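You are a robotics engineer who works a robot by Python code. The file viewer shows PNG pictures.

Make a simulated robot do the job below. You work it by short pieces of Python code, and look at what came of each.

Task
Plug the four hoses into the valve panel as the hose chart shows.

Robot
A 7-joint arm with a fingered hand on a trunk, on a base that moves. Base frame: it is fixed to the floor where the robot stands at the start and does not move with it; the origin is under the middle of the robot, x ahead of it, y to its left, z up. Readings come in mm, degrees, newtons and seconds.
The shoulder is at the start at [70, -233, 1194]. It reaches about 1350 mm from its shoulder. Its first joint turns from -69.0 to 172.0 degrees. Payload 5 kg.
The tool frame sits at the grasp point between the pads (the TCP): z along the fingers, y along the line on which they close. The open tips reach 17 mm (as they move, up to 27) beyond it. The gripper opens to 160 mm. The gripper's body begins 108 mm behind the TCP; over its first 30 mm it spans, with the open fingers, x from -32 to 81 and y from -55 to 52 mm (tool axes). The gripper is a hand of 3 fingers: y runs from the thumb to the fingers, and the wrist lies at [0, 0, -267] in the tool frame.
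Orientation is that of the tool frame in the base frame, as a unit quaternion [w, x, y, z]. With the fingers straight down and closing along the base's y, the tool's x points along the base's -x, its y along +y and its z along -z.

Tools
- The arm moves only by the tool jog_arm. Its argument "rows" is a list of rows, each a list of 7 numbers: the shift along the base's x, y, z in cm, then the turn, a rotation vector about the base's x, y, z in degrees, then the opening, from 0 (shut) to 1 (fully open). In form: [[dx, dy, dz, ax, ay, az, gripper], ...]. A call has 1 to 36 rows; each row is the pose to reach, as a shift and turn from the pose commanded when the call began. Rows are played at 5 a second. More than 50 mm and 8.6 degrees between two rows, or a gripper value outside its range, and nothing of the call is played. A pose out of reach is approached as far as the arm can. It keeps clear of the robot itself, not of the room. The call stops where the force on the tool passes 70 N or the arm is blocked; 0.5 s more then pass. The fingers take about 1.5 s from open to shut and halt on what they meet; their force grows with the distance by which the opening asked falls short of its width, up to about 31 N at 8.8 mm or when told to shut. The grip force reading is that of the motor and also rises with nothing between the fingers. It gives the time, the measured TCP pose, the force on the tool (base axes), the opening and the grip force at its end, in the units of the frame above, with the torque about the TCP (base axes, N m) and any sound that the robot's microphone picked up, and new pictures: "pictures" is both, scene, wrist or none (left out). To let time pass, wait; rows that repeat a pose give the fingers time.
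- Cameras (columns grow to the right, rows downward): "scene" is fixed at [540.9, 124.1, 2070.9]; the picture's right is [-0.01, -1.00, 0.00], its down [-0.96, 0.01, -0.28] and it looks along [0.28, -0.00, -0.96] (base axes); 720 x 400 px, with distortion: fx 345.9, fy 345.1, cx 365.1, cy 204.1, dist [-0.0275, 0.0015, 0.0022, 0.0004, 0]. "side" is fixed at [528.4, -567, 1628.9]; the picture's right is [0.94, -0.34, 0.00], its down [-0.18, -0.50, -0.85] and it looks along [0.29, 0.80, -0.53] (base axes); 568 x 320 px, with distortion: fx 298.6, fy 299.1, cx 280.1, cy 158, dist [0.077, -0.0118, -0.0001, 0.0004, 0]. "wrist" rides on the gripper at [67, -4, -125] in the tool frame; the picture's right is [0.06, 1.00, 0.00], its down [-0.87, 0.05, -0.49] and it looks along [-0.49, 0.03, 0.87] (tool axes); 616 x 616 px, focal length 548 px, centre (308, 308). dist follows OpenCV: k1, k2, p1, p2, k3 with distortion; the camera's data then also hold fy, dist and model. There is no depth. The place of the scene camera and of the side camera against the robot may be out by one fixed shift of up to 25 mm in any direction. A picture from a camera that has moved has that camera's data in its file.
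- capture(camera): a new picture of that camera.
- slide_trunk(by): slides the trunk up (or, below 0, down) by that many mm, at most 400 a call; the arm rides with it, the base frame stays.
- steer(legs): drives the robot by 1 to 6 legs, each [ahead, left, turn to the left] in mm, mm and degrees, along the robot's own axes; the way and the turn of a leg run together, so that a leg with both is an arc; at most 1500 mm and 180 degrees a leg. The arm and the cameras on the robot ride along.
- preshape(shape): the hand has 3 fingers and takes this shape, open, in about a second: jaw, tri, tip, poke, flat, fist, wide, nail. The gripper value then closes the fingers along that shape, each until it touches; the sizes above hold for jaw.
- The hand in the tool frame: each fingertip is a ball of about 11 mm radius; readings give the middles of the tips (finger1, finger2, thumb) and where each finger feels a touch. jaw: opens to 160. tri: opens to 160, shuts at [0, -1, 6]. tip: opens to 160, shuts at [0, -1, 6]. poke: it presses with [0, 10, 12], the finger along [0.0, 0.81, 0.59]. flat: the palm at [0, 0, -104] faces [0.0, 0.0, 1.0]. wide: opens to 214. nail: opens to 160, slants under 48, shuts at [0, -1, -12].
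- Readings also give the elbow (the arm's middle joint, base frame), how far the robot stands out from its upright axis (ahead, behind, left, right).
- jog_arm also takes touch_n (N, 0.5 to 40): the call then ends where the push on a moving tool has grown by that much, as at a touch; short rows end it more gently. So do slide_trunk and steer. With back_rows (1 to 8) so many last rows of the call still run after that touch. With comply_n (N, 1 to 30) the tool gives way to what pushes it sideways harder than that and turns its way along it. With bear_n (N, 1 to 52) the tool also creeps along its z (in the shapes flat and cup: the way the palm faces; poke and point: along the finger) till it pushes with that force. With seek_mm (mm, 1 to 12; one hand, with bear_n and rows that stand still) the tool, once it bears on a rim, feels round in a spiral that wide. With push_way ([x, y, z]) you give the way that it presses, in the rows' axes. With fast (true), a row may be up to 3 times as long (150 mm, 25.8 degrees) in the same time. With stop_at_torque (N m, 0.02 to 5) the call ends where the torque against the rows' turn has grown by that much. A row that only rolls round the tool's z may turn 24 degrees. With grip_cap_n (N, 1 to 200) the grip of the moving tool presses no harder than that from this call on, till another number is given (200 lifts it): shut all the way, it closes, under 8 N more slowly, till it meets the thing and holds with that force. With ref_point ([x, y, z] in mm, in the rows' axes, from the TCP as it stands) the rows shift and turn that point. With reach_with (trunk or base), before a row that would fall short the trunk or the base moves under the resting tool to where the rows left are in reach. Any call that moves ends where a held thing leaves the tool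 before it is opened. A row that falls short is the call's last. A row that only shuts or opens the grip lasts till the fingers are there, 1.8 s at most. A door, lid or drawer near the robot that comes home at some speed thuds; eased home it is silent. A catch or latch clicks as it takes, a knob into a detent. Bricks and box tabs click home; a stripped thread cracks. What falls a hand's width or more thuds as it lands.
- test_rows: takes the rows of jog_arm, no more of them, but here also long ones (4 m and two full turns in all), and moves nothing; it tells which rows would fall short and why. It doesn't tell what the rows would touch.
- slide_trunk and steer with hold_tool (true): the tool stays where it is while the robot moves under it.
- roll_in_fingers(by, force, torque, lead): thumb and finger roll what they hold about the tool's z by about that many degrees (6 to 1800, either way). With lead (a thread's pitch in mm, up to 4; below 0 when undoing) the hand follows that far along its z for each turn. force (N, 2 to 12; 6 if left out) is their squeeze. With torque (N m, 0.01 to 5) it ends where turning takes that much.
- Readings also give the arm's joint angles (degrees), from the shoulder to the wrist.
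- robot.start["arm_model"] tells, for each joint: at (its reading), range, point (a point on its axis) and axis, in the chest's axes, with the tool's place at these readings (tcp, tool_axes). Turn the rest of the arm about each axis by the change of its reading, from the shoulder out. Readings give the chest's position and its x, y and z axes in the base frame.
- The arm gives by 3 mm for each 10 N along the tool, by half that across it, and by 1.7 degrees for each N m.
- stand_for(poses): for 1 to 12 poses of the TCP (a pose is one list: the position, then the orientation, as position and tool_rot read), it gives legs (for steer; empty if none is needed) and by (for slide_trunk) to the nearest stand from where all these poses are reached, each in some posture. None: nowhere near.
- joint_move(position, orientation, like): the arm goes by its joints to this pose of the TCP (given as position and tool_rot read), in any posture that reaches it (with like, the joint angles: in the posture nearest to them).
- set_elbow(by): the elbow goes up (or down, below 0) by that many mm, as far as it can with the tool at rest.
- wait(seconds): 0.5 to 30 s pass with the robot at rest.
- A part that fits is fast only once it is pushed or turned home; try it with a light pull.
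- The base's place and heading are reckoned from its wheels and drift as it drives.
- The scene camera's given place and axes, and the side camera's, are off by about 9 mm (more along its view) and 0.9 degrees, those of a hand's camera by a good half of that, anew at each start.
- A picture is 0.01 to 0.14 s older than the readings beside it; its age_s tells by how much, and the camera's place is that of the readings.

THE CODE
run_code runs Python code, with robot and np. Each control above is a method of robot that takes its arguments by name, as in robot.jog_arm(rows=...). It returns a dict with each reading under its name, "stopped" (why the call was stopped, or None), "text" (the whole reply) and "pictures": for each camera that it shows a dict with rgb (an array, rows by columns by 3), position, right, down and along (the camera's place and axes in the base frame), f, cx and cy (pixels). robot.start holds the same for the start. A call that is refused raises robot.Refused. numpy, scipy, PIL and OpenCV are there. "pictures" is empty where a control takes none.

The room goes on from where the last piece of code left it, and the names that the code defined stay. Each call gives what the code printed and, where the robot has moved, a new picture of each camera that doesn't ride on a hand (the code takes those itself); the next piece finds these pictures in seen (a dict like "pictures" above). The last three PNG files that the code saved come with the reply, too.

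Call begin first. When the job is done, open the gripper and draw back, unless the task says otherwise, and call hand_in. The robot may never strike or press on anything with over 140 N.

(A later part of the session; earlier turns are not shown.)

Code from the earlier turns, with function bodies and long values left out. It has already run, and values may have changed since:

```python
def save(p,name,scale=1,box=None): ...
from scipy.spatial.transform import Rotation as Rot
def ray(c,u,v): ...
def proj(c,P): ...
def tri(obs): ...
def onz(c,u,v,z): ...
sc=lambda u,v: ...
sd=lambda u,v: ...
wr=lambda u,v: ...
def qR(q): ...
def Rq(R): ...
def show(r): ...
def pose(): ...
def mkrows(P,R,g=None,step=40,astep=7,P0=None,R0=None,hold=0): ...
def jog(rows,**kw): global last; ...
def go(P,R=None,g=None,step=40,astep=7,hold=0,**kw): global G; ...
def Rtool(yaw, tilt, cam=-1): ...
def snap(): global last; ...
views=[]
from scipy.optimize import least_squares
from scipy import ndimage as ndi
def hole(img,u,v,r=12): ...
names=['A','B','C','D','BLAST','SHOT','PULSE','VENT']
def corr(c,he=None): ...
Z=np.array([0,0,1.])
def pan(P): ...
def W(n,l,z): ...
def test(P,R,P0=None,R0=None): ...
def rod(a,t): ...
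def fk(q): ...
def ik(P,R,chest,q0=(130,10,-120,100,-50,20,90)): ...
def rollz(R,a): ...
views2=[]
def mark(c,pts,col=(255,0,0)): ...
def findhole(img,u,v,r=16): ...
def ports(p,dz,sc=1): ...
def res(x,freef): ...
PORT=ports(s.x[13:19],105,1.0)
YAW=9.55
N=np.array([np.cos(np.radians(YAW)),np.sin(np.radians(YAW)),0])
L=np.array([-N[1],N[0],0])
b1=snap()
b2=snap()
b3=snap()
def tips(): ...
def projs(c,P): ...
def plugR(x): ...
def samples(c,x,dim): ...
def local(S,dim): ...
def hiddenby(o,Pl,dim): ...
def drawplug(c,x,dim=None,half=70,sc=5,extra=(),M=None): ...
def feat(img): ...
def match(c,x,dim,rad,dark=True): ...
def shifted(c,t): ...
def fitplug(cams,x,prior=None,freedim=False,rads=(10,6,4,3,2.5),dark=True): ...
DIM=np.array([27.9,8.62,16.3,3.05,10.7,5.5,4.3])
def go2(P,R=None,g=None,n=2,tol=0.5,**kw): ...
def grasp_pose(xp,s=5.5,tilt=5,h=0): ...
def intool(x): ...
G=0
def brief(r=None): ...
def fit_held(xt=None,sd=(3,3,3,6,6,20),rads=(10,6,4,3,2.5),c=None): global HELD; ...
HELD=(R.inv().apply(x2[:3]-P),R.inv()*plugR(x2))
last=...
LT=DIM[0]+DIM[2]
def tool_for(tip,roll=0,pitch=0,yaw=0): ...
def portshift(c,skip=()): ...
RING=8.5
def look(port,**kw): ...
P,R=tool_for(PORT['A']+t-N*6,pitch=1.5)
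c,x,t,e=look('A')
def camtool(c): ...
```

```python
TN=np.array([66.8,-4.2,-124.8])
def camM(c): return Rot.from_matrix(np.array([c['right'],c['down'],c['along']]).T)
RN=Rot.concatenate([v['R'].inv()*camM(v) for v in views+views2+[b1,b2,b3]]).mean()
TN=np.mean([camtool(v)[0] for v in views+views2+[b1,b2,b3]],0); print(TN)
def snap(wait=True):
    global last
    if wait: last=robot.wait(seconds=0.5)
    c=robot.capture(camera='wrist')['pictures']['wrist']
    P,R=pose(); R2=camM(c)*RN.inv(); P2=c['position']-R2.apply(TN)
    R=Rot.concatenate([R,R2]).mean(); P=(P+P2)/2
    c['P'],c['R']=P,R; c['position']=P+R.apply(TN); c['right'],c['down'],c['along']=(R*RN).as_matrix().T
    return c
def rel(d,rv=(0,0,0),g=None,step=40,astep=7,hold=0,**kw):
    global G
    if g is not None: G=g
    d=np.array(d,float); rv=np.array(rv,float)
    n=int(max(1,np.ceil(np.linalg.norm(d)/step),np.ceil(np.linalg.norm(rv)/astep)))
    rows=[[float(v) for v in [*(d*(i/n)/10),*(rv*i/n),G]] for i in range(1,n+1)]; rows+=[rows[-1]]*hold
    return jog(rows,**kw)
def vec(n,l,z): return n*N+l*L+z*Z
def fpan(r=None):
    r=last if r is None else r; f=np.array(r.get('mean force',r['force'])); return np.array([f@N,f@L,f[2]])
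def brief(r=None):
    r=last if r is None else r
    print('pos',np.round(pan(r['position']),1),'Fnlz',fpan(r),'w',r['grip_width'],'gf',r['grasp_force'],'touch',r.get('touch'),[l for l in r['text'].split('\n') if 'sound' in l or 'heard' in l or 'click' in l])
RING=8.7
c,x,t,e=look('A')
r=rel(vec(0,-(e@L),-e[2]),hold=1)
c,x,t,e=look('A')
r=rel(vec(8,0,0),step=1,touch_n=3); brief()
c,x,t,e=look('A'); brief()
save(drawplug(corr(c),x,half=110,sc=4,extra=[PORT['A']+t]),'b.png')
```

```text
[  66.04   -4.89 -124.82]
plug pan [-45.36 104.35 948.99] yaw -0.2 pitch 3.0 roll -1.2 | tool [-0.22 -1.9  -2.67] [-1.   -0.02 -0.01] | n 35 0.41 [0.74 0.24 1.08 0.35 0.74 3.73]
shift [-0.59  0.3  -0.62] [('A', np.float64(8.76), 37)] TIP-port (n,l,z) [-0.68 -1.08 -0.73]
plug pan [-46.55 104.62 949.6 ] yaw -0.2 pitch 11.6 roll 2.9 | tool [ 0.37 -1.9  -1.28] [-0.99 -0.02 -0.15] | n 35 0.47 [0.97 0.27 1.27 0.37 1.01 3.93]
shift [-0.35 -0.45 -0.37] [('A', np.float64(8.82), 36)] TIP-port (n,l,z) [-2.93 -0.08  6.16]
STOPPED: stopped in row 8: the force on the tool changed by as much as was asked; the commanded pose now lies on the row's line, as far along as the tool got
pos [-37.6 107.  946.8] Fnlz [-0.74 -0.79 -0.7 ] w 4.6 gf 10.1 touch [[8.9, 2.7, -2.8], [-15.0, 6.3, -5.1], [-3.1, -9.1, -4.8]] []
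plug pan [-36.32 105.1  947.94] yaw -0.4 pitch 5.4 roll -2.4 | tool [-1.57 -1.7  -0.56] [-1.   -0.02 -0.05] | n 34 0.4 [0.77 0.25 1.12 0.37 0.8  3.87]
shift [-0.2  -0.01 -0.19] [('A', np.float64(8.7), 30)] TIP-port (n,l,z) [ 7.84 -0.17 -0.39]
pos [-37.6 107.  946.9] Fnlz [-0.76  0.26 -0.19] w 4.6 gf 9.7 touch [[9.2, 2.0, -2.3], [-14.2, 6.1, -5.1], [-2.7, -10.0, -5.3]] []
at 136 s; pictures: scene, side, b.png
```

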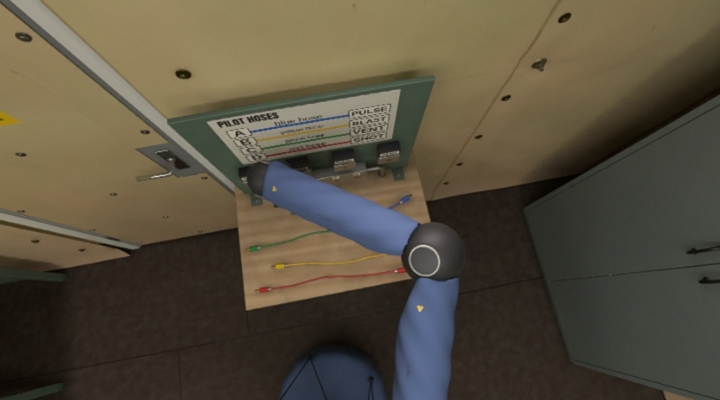

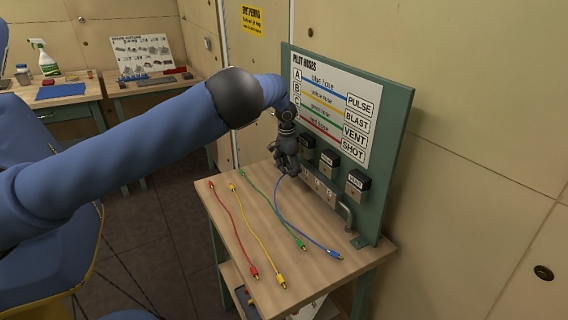

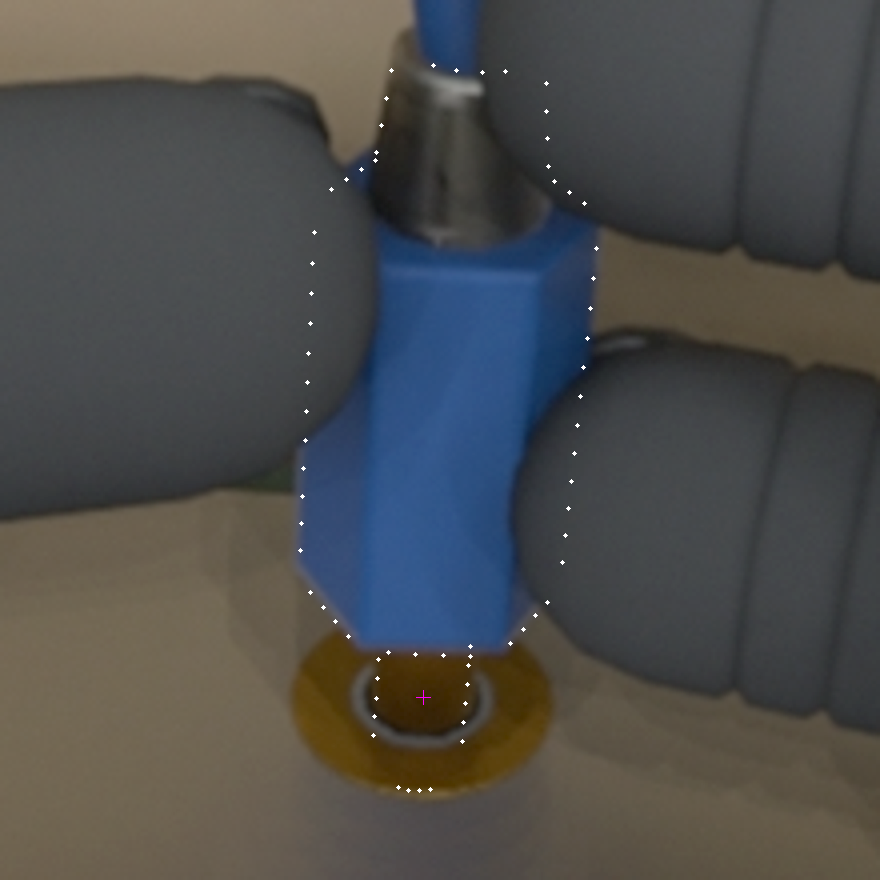

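```python
HELD=(np.array([1.6,-1.8,-4.3]),HELD[1])
for i in range(8):
    r=rel(vec(1.5,0,0),step=0.75,hold=2); brief()
    if abs(fpan()[0])>9 or r['stopped']: break
print(r['text'])
c=snap(); save(c,'a.png',3,(130,200,430,560))
```

```text
pos [-37.1 107.1 946.8] Fnlz [-3.62 -0.2  -0.44] w 4.2 gf 9.8 touch [[8.3, 2.2, -3.2], [-13.6, 5.4, -5.3], [-3.4, -9.0, -4.5]] []
pos [-34.8 106.2 947.8] Fnlz [-3.03  0.66 -0.49] w 4.2 gf 10.2 touch [[10.2, 2.3, -4.0], [-16.0, 5.7, -4.2], [-2.9, -8.8, -5.2]] []
pos [-34.1 107.2 947.1] Fnlz [-3.13  0.22 -0.96] w 4.4 gf 9.5 touch [[9.3, 2.0, -4.1], [-16.3, 6.8, -3.4], [-3.7, -9.0, -6.1]] []
pos [-34.1 106.5 947. ] Fnlz [-4.12  0.57 -0.29] w 4.4 gf 9.8 touch [[9.8, 2.0, -3.2], [-15.8, 6.5, -4.3], [-3.1, -8.7, -4.5]] []
pos [-31.9 106.2 947.8] Fnlz [-6.06  1.19 -0.85] w 4.4 gf 10.1 touch [[10.1, 2.0, -4.5], [-17.3, 5.9, -3.4], [-3.0, -9.3, -4.2]] []
pos [-32.2 107.2 947.9] Fnlz [-7.98  0.6  -0.67] w 4.4 gf 9.6 touch [[10.2, 1.4, -3.6], [-17.3, 5.4, -4.5], [-2.9, -8.7, -5.5]] []
pos [-30.  106.6 947.9] Fnlz [-9.34 -0.09 -0.13] w 4.4 gf 10.0 touch [[10.5, 2.1, -4.4], [-17.1, 5.7, -4.9], [-4.1, -9.1, -5.1]] []
time: 142.2
position: [882.5, 336.0, 947.9]
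tool_rot: [0.023, -0.09, 0.996, 0.0]
force: [-8.8, -2.8, 0.1]
mean force: [-9.2, -1.64, -0.13]
wrist_torque: [0.0, -0.04, 0.01]
grip_width: 4.4
grasp_force: 10.0
shape: nail
fingertips: [[14.9, 10.3, -11.9], [-14.7, 12.9, -11.2], [0.3, -17.6, -12.8]]
touch: [[10.5, 2.1, -4.4], [-17.1, 5.7, -4.9], [-4.1, -9.1, -5.1]]
joint angles: [115.4, 8.8, -117.8, 84.2, -68.0, 24.5, 64.1]
elbow: [616.7, -3.8, 1419.7]
joints allow a turn about the tool's z of: [110.0, -250.0]
trunk travel left (down, up): [-585.0, 355.0]
robot x, y, heading: [33.2, 281.7, -0.1]
stands out: [896.0, 280.0, 280.0, 381.0]
chest position: [36.8, 280.4, 1195.7]
chest axes: [[1.0, -0.0032, -0.0044], [0.0032, 1.0, 0.002], [0.0044, -0.002, 1.0]]
at 143 s; pictures: scene, side, a.png
```

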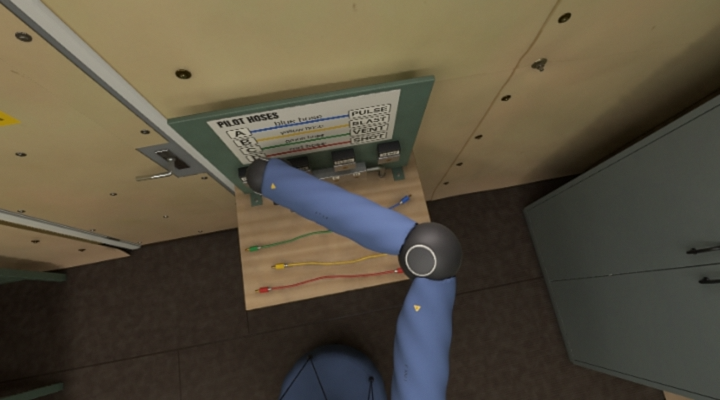

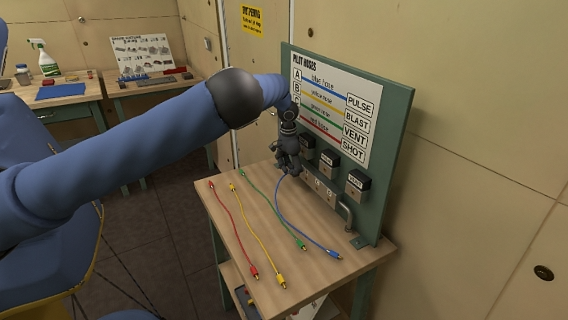

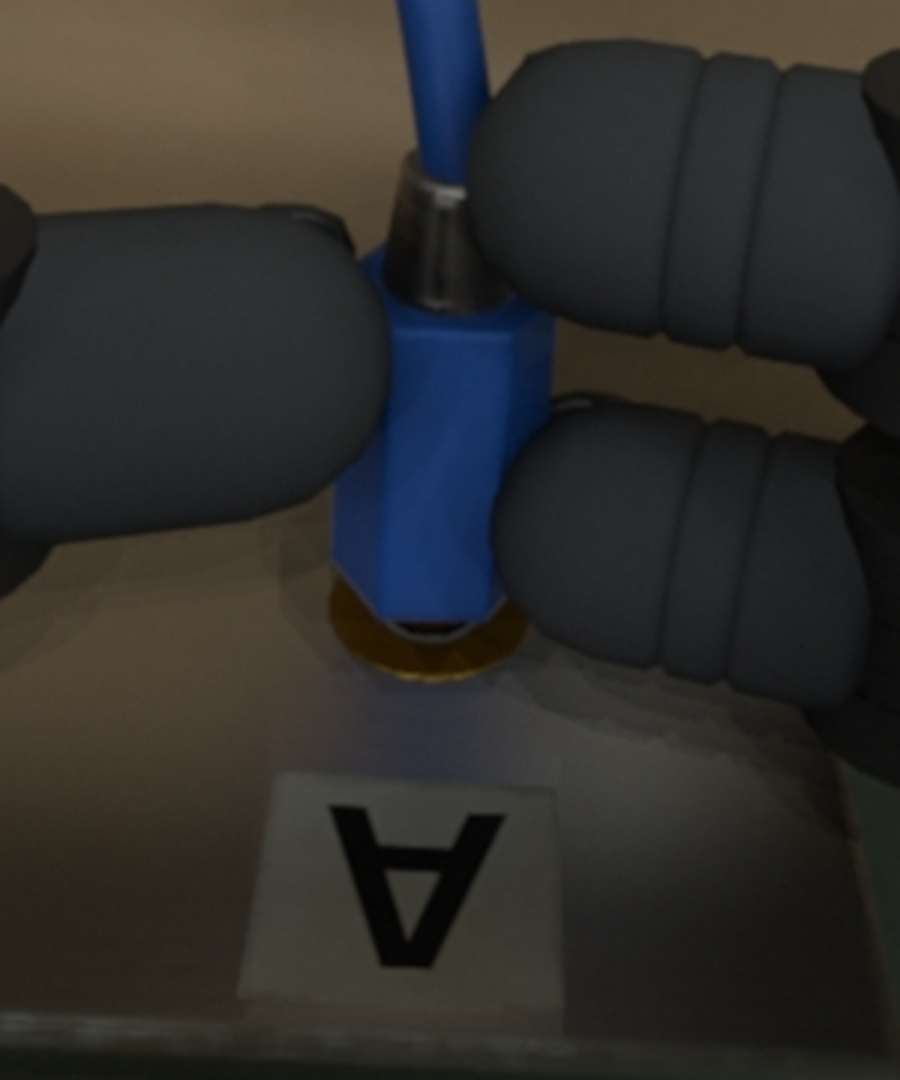

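```python
for i in range(6):
    r=rel(vec(1.2,0,0),step=0.6,hold=2); brief(); print('   torque',r['wrist_torque'], r['text'].split('\n')[-1][:80])
    if abs(fpan()[0])>17 or r['stopped']: break
print(r['text'])
c=snap(); save(c,'a.png',3,(130,200,430,560))
```

```text
pos [-28.1 106.7 947.8] Fnlz [-8.72 -0.05 -0.76] w 4.4 gf 9.8 touch [[10.8, 1.6, -4.3], [-17.9, 6.5, -3.8], [-3.6, -8.8, -4.9]] []
   torque [0.0, -0.04, 0.0] chest axes: [[1.0, -0.0032, -0.0045], [0.0032, 1.0, 0.002], [0.0045, -0.002, 1.0
pos [-27.3 106.8 947. ] Fnlz [-8.97  0.51  0.3 ] w 4.4 gf 9.9 touch [[10.6, 2.0, -2.7], [-17.3, 6.0, -5.1], [-0.5, -9.5, -4.7]] []
   torque [0.05, 0.01, 0.0] chest axes: [[1.0, -0.0031, -0.0044], [0.0031, 1.0, 0.0019], [0.0044, -0.0019, 1
pos [-27.4 105.8 948.1] Fnlz [-10.13   0.18  -0.44] w 4.4 gf 10.2 touch [[11.7, 2.7, -3.1], [-18.1, 5.7, -4.7], [-1.9, -9.2, -5.2]] []
   torque [-0.01, -0.02, 0.01] chest axes: [[1.0, -0.0032, -0.0044], [0.0032, 1.0, 0.002], [0.0044, -0.002, 1.0
pos [-24.8 106.1 947.1] Fnlz [-9.98  0.42  0.39] w 4.5 gf 9.8 touch [[10.6, 2.8, -4.4], [-17.6, 5.9, -3.8], [-2.0, -9.3, -5.4]] []
   torque [-0.01, -0.13, 0.02] chest axes: [[1.0, -0.0032, -0.0044], [0.0032, 1.0, 0.0019], [0.0043, -0.002, 1.
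pos [-24.3 106.3 947.2] Fnlz [-11.77  -0.68  -0.69] w 4.5 gf 10.0 touch [[11.5, 3.2, -4.1], [-17.4, 5.8, -5.1], [-2.0, -9.1, -4.6]] []
   torque [0.07, -0.2, -0.02] chest axes: [[1.0, -0.0032, -0.0042], [0.0033, 1.0, 0.002], [0.0042, -0.0021, 1.
pos [-24.  107.1 947.6] Fnlz [-13.38  -1.    -1.07] w 4.5 gf 10.0 touch [[10.9, 3.6, -4.2], [-18.2, 7.4, -5.1], [-3.1, -8.8, -4.4]] []
   torque [0.06, -0.26, -0.02] chest axes: [[1.0, -0.0032, -0.0041], [0.0032, 1.0, 0.0021], [0.0041, -0.0022, 1
time: 148.1
position: [888.3, 337.5, 947.6]
tool_rot: [0.025, -0.091, 0.996, 0.001]
force: [-13.6, -3.3, -0.1]
mean force: [-13.03, -3.21, -1.07]
wrist_torque: [0.06, -0.26, -0.02]
grip_width: 4.5
grasp_force: 10.0
shape: nail
fingertips: [[14.6, 10.6, -10.8], [-14.7, 12.9, -11.2], [0.3, -17.6, -12.8]]
touch: [[10.9, 3.6, -4.2], [-18.2, 7.4, -5.1], [-3.1, -8.8, -4.4]]
joint angles: [115.2, 8.5, -117.9, 83.3, -68.0, 24.5, 63.7]
elbow: [618.3, -2.0, 1418.0]
joints allow a turn about the tool's z of: [110.0, -250.0]
trunk travel left (down, up): [-585.0, 355.0]
robot x, y, heading: [33.2, 281.7, -0.1]
stands out: [901.0, 280.0, 280.0, 379.0]
chest position: [37.5, 280.8, 1194.4]
chest axes: [[1.0, -0.0032, -0.0041], [0.0032, 1.0, 0.0021], [0.0041, -0.0022, 1.0]]
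at 149 s; pictures: scene, side, a.png
```

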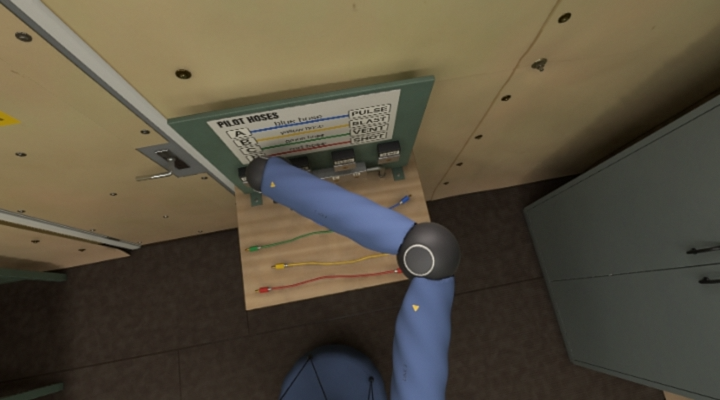

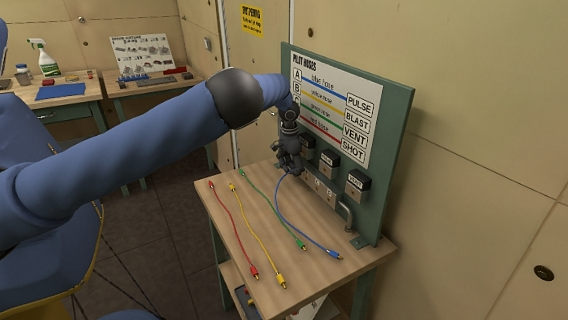

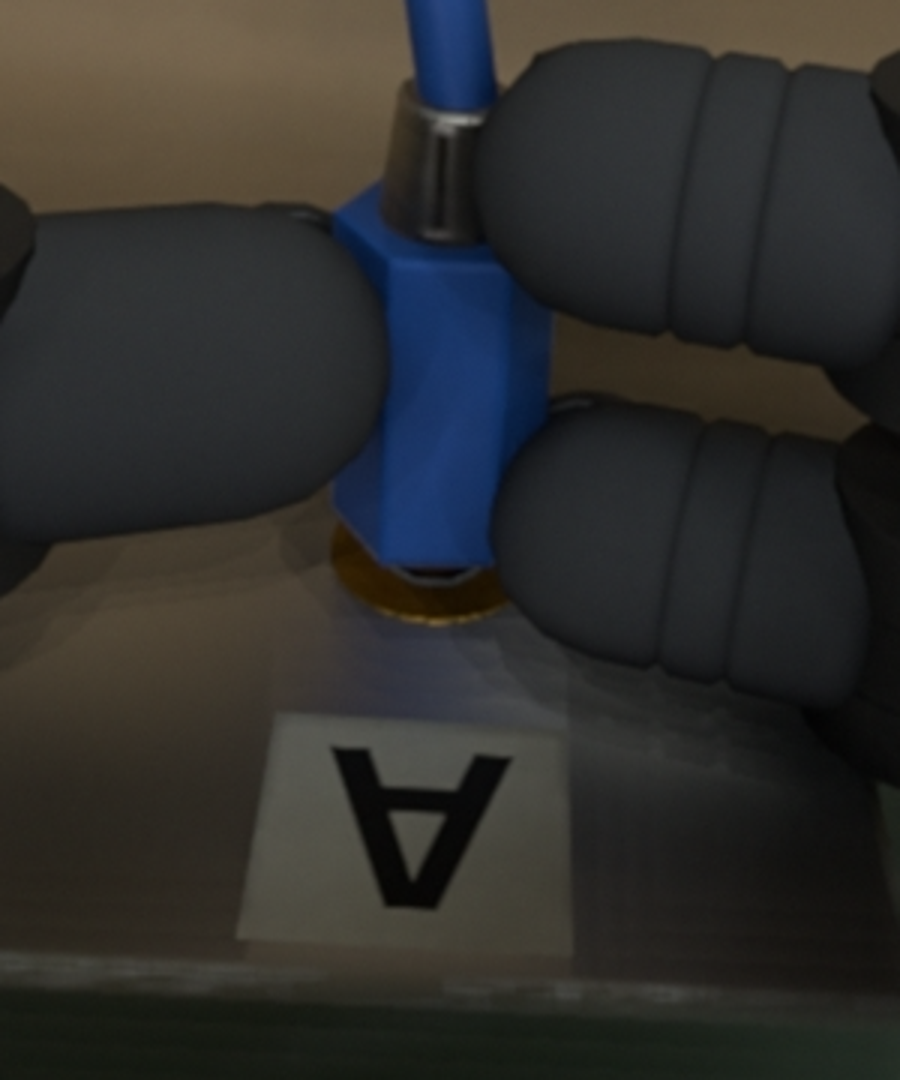

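```python
for i in range(5):
    r=rel(vec(-1.2,0,0),step=0.6,hold=2); brief()
    if fpan()[0]>-1.5: break
r=rel([0,0,0],g=0.165,hold=3); brief(); print(r['fingertips'])
r=rel(vec(-5,0,0),step=2,hold=1)
c=snap(); save(c,'a.png',3,(130,200,430,560))
```

```text
pos [-24.  107.  947.6] Fnlz [-9.67  0.37 -1.06] w 4.5 gf 9.4 touch [[10.8, 2.7, -3.2], [-18.0, 7.1, -5.6], [-3.6, -8.8, -4.9]] []
pos [-24.1 106.9 947.7] Fnlz [-5.98  0.48 -1.6 ] w 4.5 gf 9.6 touch [[10.4, 2.8, -3.4], [-17.8, 6.1, -4.9], [-3.2, -9.4, -4.6]] []
pos [-24.2 107.  947.8] Fnlz [-2.01  0.39 -1.71] w 4.5 gf 10.0 touch [[11.0, 2.9, -4.6], [-17.9, 5.8, -5.7], [-2.7, -9.8, -4.6]] []
pos [-24.5 107.2 947.8] Fnlz [ 1.89 -0.17 -1.45] w 4.5 gf 9.9 touch [[11.2, 2.6, -3.4], [-18.6, 5.4, -4.4], [-3.0, -8.5, -4.1]] []
pos [-25.3 106.7 946.5] Fnlz [ 0.26  0.12 -0.25] w 25.7 gf 0.2 touch None []
[[15.8, 23.7, -10.8], [-14.9, 24.2, -12.3], [0.2, -26.4, -13.0]]
at 155 s; pictures: scene, side, a.png
```

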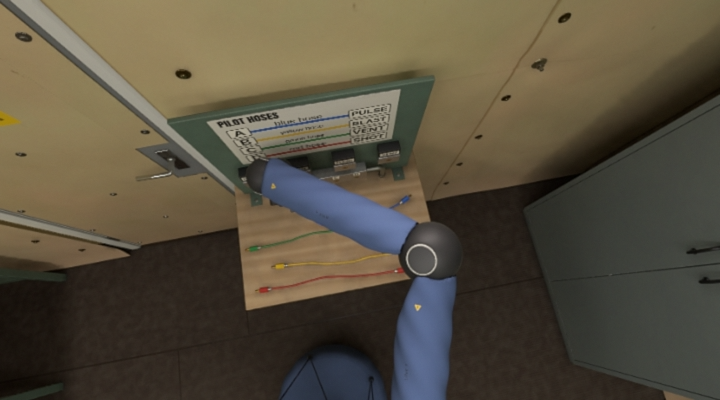

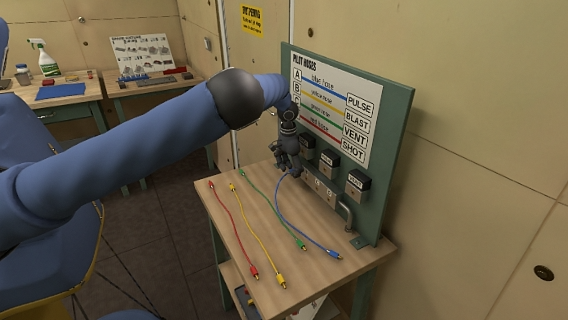

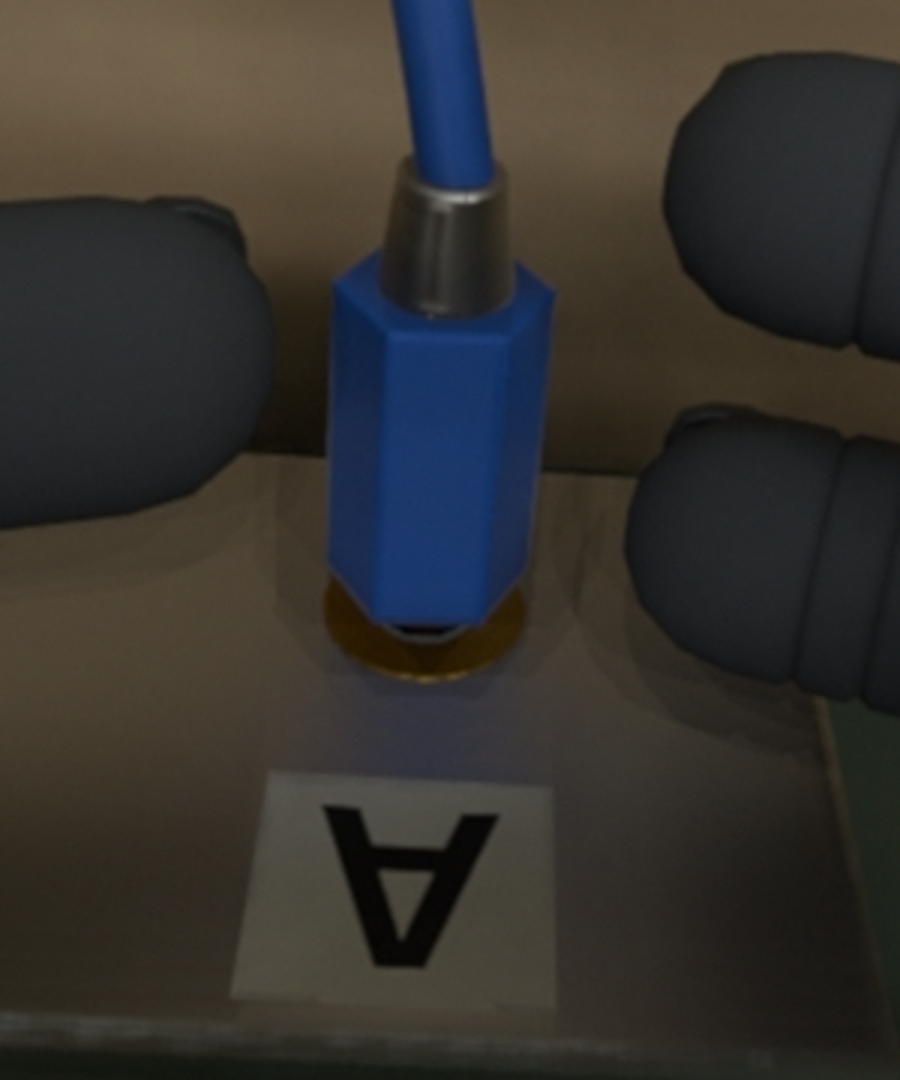

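```python
_samples=samples; NOPIN=False
def samples(c,x,dim):
    S=_samples(c,x,dim)
    return S[(S[:,0]==0)|(S[:,0]==2)] if NOPIN else S
def seated(port,c=None,gap0=3,roll0=0):
    global NOPIN
    c=snap() if c is None else c; t,ob=portshift(c); cc=shifted(corr(c),-t); F=PORT[port]
    NOPIN=True
    try:
        x0=np.array([*(F-N*(DIM[0]+gap0)),YAW,0,roll0]); x=x0.copy(); cc['feat2']=feat(c['rgb'])
        def mk(y):
            x=np.array([0,0,0,YAW+y[1],y[2],y[3]]); x[:3]=F+vec(0,y[4],y[5])-plugR(x).apply([DIM[0]+y[0],0,0]); return x
        y=np.array([gap0,0,0,roll0,0,0.])
        for rad in (10,6,4,3,2.5):
            S,Q,Nn=match(cc,mk(y),DIM,rad)
            def f(y):
                x=mk(y); e=((projs(cc,x[:3]+plugR(x).apply(local(S,DIM)))-Q)*Nn).sum(1); fs=max(.7,rad/4); e=np.sign(e)*fs*np.sqrt(np.log1p((e/fs)**2))
                return np.concatenate([e,(y-[gap0,0,0,roll0,0,0])/[6,3,1,30,.4,.1]])
            s=least_squares(f,y,method='lm'); y=s.x
    finally: NOPIN=False
    x=mk(y); x[:3]+=t
    print(port,'GAP',round(y[0],2),'yaw,pitch,roll',y[1:4],'n',len(S),round(float(np.median(abs(s.fun))),2),ob)
    return c,x,y[0]
c,x,gap=seated('A',c,gap0=4.5)
def regrip_move(c,x,s=2.5,tilt=5,roll=0,dz=0):
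    R=Rot.from_rotvec(-N*roll,degrees=True)*Rtool(YAW,tilt); P=x[:3]+N*s-R.apply([0,-1.2,-12+dz])
    return P-c['P'],(R*c['R'].inv()).as_rotvec(degrees=True)
d,rv=regrip_move(c,x); print(d,rv)
r=rel(d,rv,step=3,astep=1.5,hold=1); brief()
c,x,gap=seated('A',gap0=gap); print(regrip_move(c,x))
save(drawplug(corr(c),x,half=110,sc=4),'b.png')
```

```text
A GAP 4.42 yaw,pitch,roll [ 0.46  1.06 -3.42] n 43 0.26 [('A', np.float64(8.79), 24)]
[ 2.01 -0.85 -7.94] [ 0.62 -2.26 -0.82]
pos [-29.5 106.8 939.8] Fnlz [-0.51 -0.62  0.2 ] w 25.7 gf 0.1 touch None []
A GAP 4.73 yaw,pitch,roll [ 0.44  1.34 -1.22] n 43 0.41 [('A', np.float64(8.77), 24)]
(array([ 0.28,  0.78, -0.79]), array([ 0.08, -0.1 , -0.33]))
at 157 s; pictures: scene, side, b.png
```

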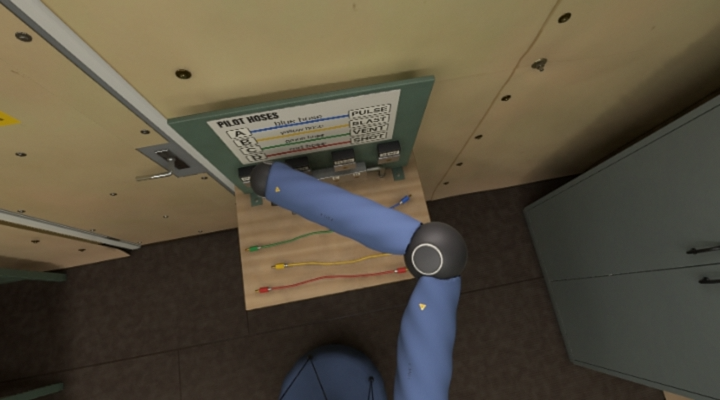

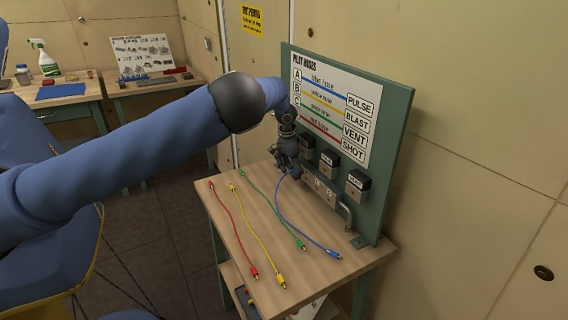

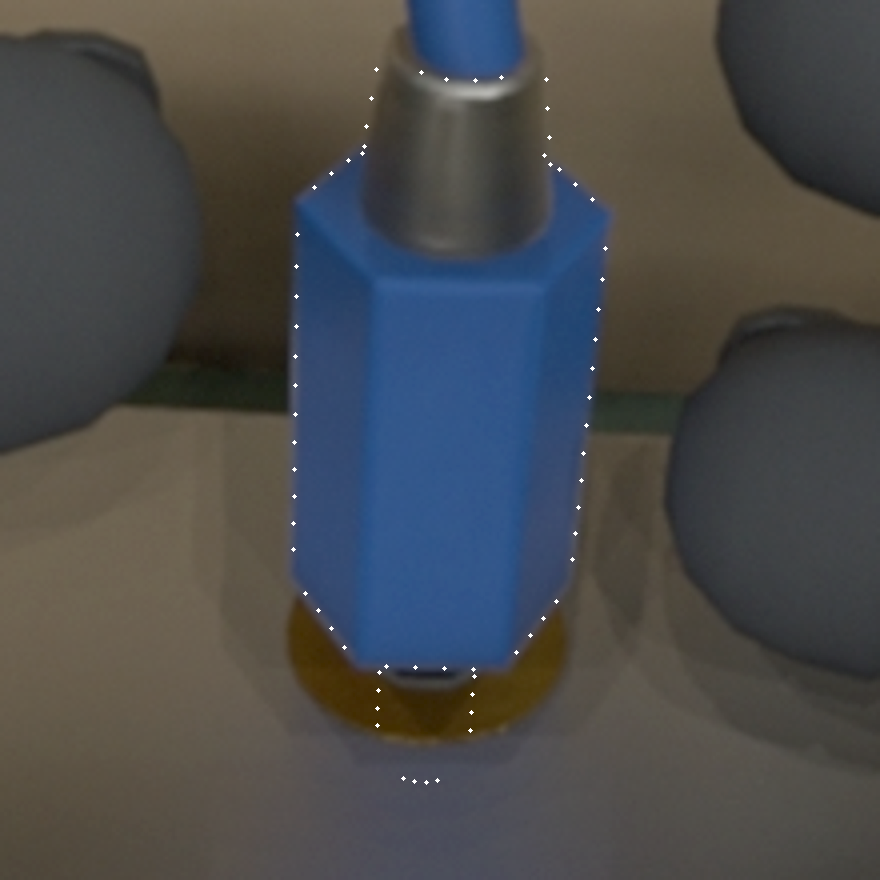

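```python
r=rel(vec(-0.5,0.5,-0.5),hold=1)
r=rel([0,0,0],g=0,hold=3,grip_cap_n=8); brief(); print(r['fingertips'],r['wrist_torque'])
r=rel([0,0,0],g=0,hold=3,grip_cap_n=28); brief(); print(r['fingertips'],r['wrist_torque'])
c,x,gap=seated('A',gap0=gap); brief()
save(drawplug(corr(c),x,half=110,sc=4),'b.png')
```

```text
pos [-28.9 107.3 941.1] Fnlz [0.15 0.28 0.25] w 9.5 gf 5.8 touch [[12.9, 1.6, -11.9], [-15.2, 7.2, -10.3], [0.4, -10.0, -12.1]] []
[[14.1, 11.1, -11.1], [-14.2, 15.7, -11.6], [0.2, -19.6, -12.8]] [-0.02, -0.01, -0.01]
pos [-29.  107.6 940.9] Fnlz [-0.02 -0.54 -0.11] w 8.2 gf 19.8 touch [[12.9, 2.0, -12.1], [-15.2, 6.3, -10.0], [0.0, -9.9, -11.4]] []
[[14.1, 10.5, -12.5], [-15.3, 14.9, -11.8], [-0.9, -18.6, -12.2]] [0.02, -0.02, -0.01]
A GAP 4.06 yaw,pitch,roll [ 0.4   1.35 -4.43] n 26 0.27 [('A', np.float64(8.79), 24)]
pos [-29.  107.6 940.9] Fnlz [-0.68 -0.37  0.22] w 8.2 gf 19.7 touch [[12.8, 1.9, -11.9], [-15.4, 7.2, -10.0], [-0.4, -9.7, -11.8]] []
at 161 s; pictures: scene, side, b.png
```

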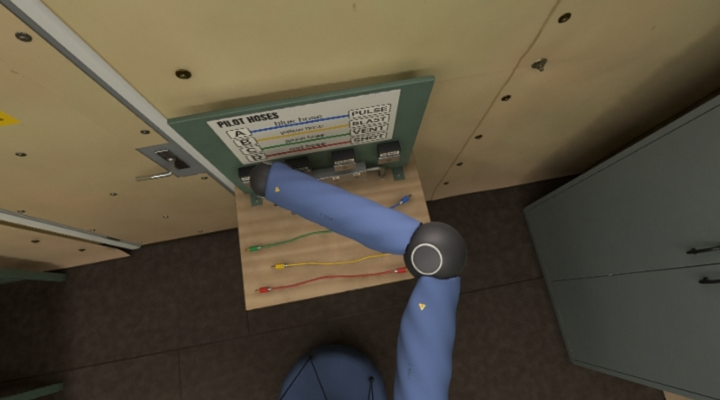

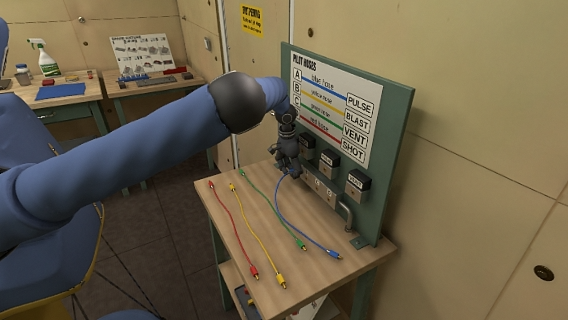

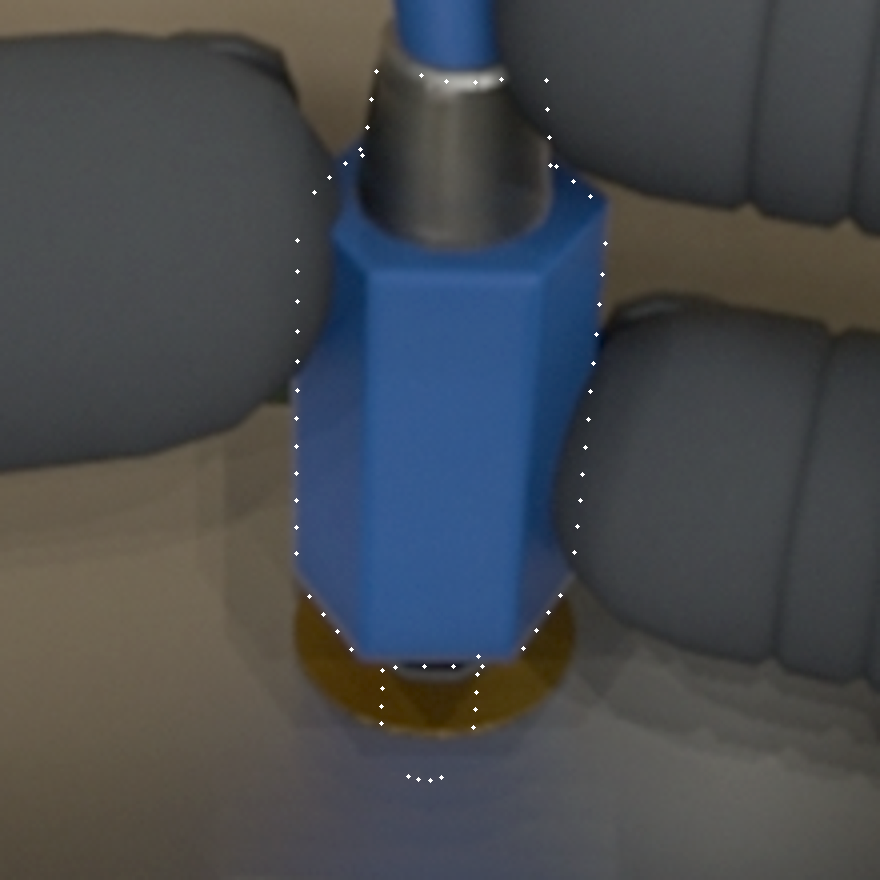

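```python
KN=['time','position','tool_rot','force','mean force','wrist_torque','grip_width','grasp_force','shape','fingertips','touch','joint angles','elbow','joints allow','trunk travel','robot x','stands out','chest']
def extra(r): return [l for l in r['text'].split('\n') if not any(l.startswith(k) for k in KN)]
for i in range(10):
    r=rel(vec(1.5,0,0),step=0.75,hold=2); print(np.round(pan(r['position']),1),fpan(),r['wrist_torque'],r['grasp_force'],extra(r))
    if abs(fpan()[0])>22 or r['stopped'] or extra(r): break
c,x,gap=seated('A',gap0=2); brief()
save(drawplug(corr(c),x,half=110,sc=4),'b.png')
```

```text
[-28.8 107.4 940.7] [-3.54  0.02  0.79] [0.01, -0.04, 0.03] 28.2 []
[-28.7 107.5 940.6] [-6.61 -0.58  0.66] [0.01, -0.11, -0.04] 28.2 []
[-27.5 106.6 938. ] [-12.32  -0.3    1.33] [0.03, -0.15, 0.03] 27.8 []
[-24.8 105.5 938.9] [-11.08   0.74   0.5 ] [-0.02, -0.11, 0.0] 27.9 ['heard: snap']
A GAP 1.96 yaw,pitch,roll [ 0.99  1.08 -2.3 ] n 25 0.17 []
pos [-24.8 105.5 938.9] Fnlz [-7.47  0.36  1.32] w 7.9 gf 28.1 touch [[13.2, 2.8, -12.4], [-15.9, 7.1, -10.0], [-0.7, -10.1, -12.9]] []
at 165 s; pictures: scene, side, b.png
```

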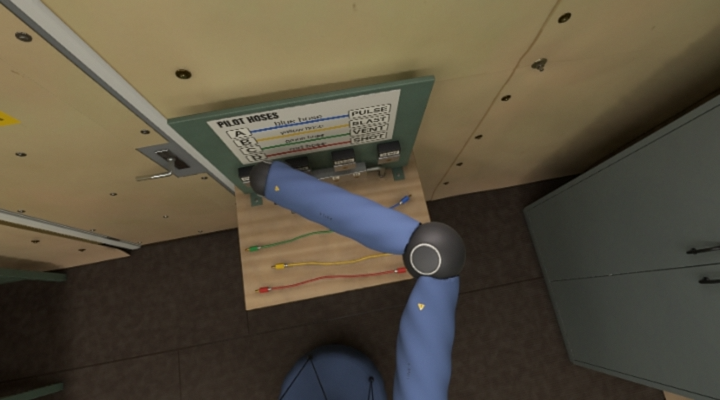

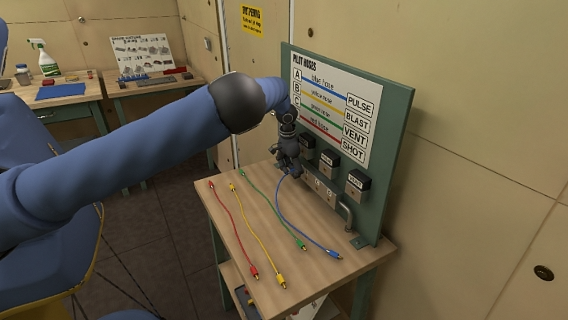

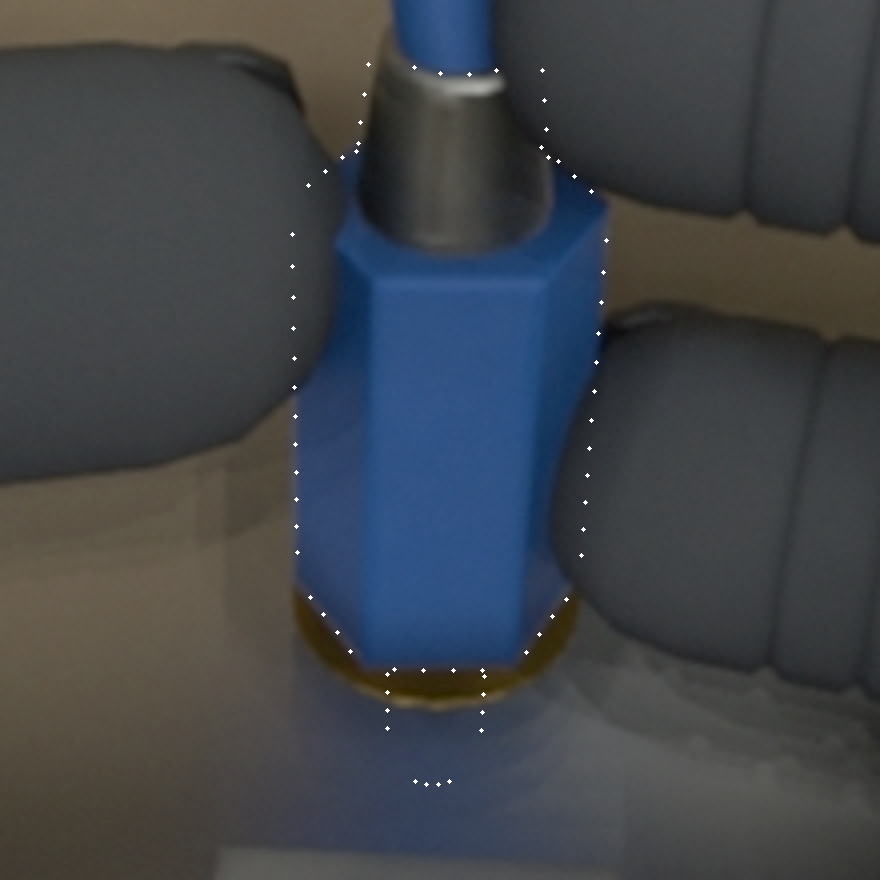

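```python
def st(): print(np.round(pan(last['position']),1),fpan(),last['wrist_torque'],last['grasp_force'],extra(last))
for i in range(4):
    r=rel(vec(1.2,0,0),step=0.6,hold=2); st()
    if fpan()[0]<-14: break
c,x,gap=seated('A',gap0=1.5); im1=drawplug(corr(c),x,half=100,sc=3)
for i in range(12):
    r=rel(vec(-1.2,0,0),step=0.6,hold=2); st()
    if fpan()[0]>4.5: break
c,x,gap=seated('A',gap0=1.5); im2=drawplug(corr(c),x,half=100,sc=3)
r=rel(vec(fpan()[0]/3,0,0),step=.7,hold=2); st()
r=rel([0,0,0],g=0.165,hold=3); st()
c,x,gap=seated('A',gap0=1.5); im3=drawplug(corr(c),x,half=100,sc=3)
save(np.hstack([im1,im2,im3]),'b.png')
```

```text
[-24.2 105.8 938.9] [-9.98  0.45  0.48] [0.04, -0.14, -0.01] 27.9 []
[-22.7 106.6 939.7] [-12.69  -0.09   2.14] [0.01, -0.18, 0.02] 27.7 []
[-22.5 106.6 939.7] [-14.88   0.8    2.12] [0.03, -0.22, 0.0] 28.0 []
A GAP -0.93 yaw,pitch,roll [ 0.44  1.94 -4.04] n 24 0.27 []
[-22.5 106.6 939.7] [-15.5    1.02   2.14] [0.0, -0.2, 0.04] 28.3 []
[-22.8 106.6 939.7] [-9.15 -0.53  1.97] [0.03, -0.12, -0.01] 28.1 []
[-22.9 106.7 939.8] [-4.87 -0.24  2.07] [0.0, -0.1, 0.03] 27.9 []
[-23.1 106.6 939.8] [-0.64  1.98  1.8 ] [0.0, -0.02, 0.03] 28.3 []
[-23.2 106.3 940. ] [2.88 2.69 1.43] [-0.01, 0.03, 0.08] 27.8 []
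[-24.5 107.  940.4] [7.04 2.36 0.34] [-0.04, 0.06, 0.09] 28.1 []
A GAP 0.16 yaw,pitch,roll [ 0.71  1.49 -4.15] n 25 0.24 []
[-24.4 107.4 940.5] [0.73 1.13 0.9 ] [-0.02, 0.0, 0.07] 27.8 []
[-23.4 106.2 938.6] [-0.06  0.05  0.44] [-0.04, 0.01, 0.0] 0.1 []
A GAP 0.11 yaw,pitch,roll [ 0.13  0.9  -2.54] n 43 0.23 []
at 178 s; pictures: scene, side, b.png
```

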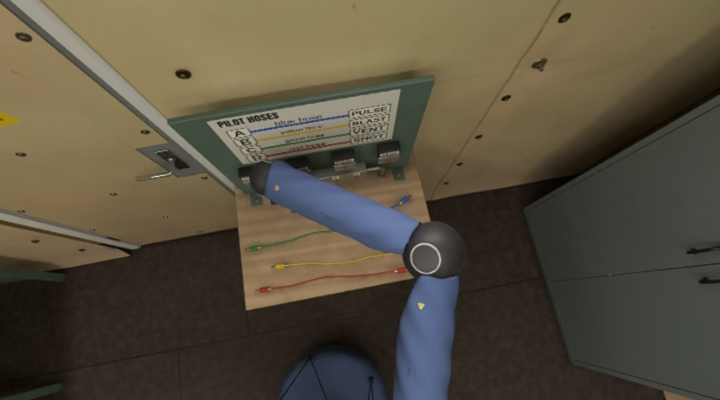

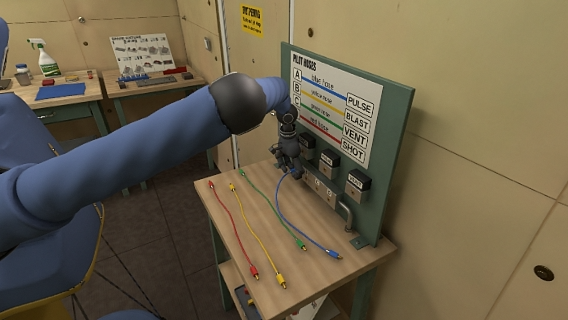

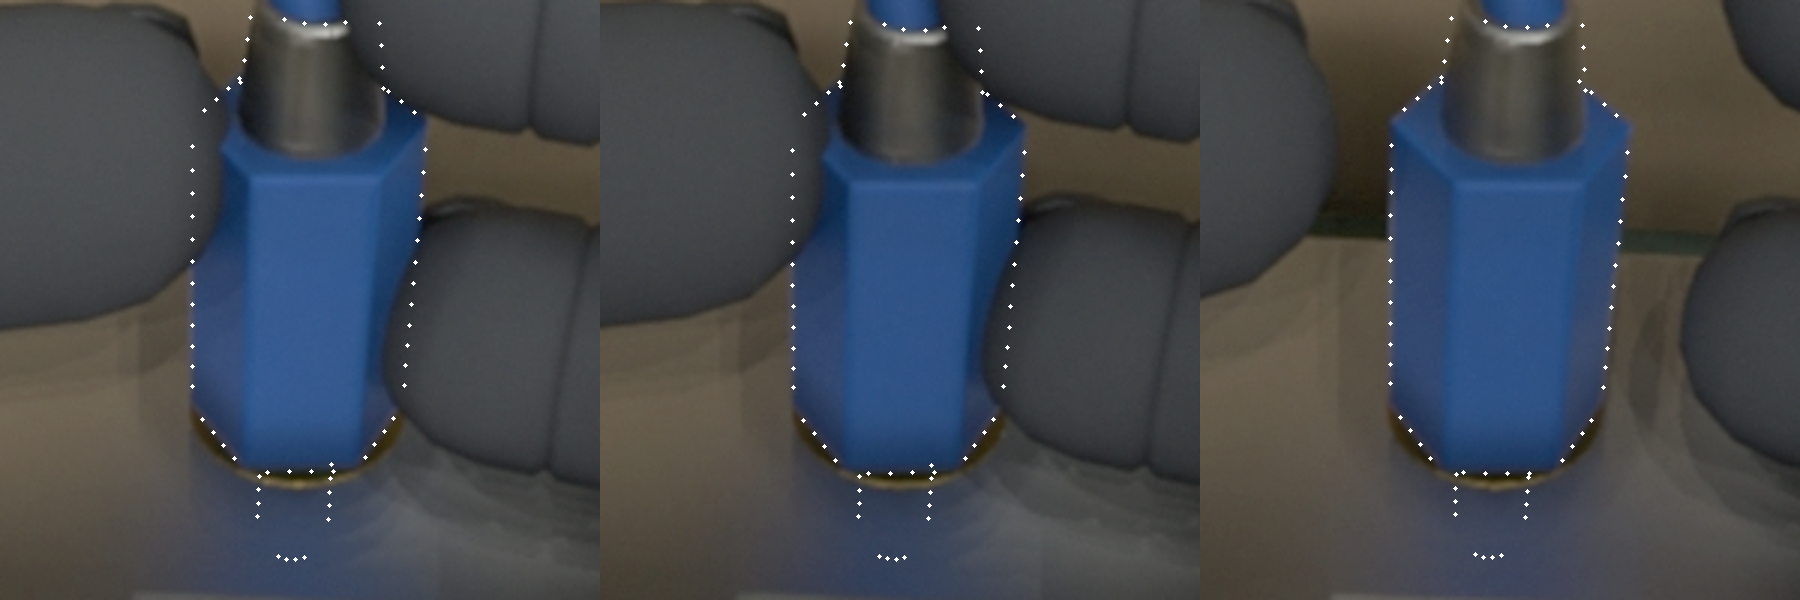

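```python
r=rel(vec(-8,0,30),step=8,touch_n=5); st()
r=go(W(-130,100,1060),Rtool(YAW,5))
r=go(W(-150,-160,1060),Rtool(-40,0),g=0.6); c=snap(); save(c,'a.png',1.5)
```

```text
[-31.9 105.8 969.1] [ 0.51 -0.59 -0.5 ] [0.03, -0.01, -0.06] 0.0 []
  off by [-0.57 -0.48  3.4 ] 0.5 deg
at 183 s; pictures: scene, side, a.png
```

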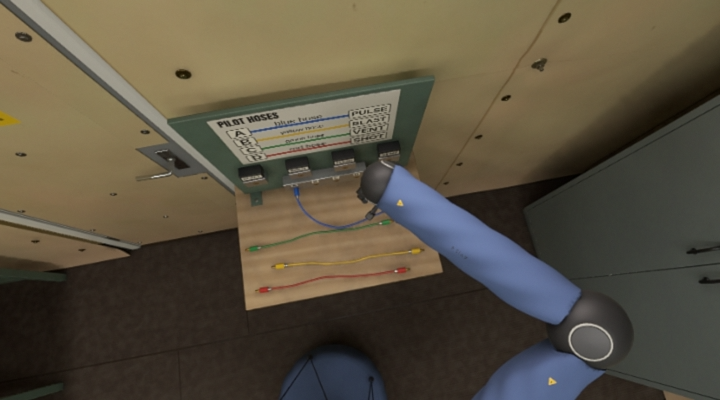

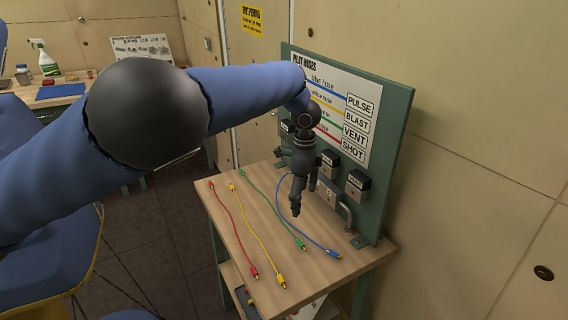

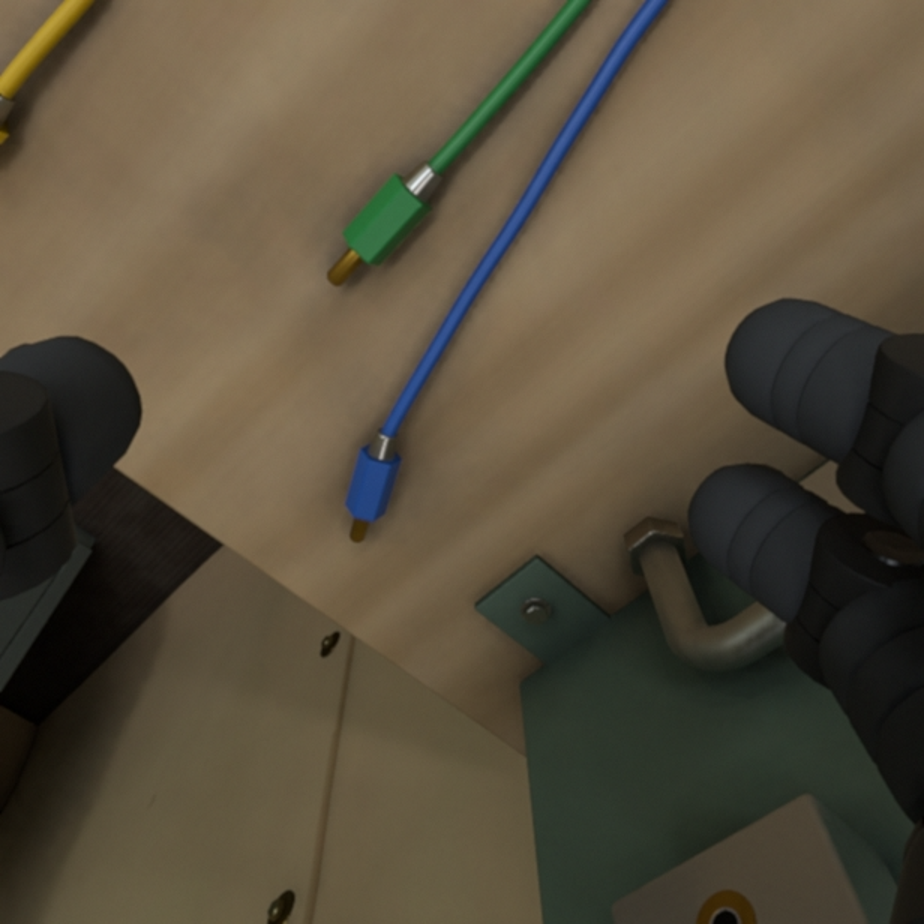

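```python
def guess(c,tip_px,fer_px,sc=1.5):
    cc=corr(c); a=onz(cc,tip_px[0]/sc,tip_px[1]/sc,888); b=onz(cc,fer_px[0]/sc,fer_px[1]/sc,890); d=(a-b)*[1,1,0]; Ld=np.linalg.norm(d); d/=Ld
    m=(a+b)/2-d*(LT-DIM[4])/2; return np.array([m[0],m[1],887.3,np.degrees(np.arctan2(d[1],d[0])),0,0])
def fit_table(c,x0,rads=(10,6,4,3,2.5),sd=(9,9,1.5,9,.5,2)):
    x0=np.array(x0,float); pr=x0.copy(); pr[2]=887.3; pr[4]=0; pr[5]=round(x0[5]/60)*60
    x,info=fitplug([corr(c)],x0,prior=(pr,np.array(sd)),rads=rads)
    print('table plug',pan(x[:3]),'yaw',round(x[3],1),x[4:],'n',info['n'],info['med']); return x
xb=fit_table(c,guess(c,(358,538),(386,436))); xgr=fit_table(c,guess(c,(334,281),(431,169)))
r=go(W(-180,100,1060),Rtool(30,0),g=0.19)
r=go(W(-150,250,960),Rtool(105,4)); c=snap(); save(c,'a.png',1.5)
```

```text
table plug [ -99.05 -249.07  887.11] yaw -52.5 [-0.04 -0.13] n 59 0.01
table plug [-160.38 -164.65  886.06] yaw -79.5 [-0.05 -0.33] n 64 0.23
at 189 s; pictures: scene, side, a.png
```

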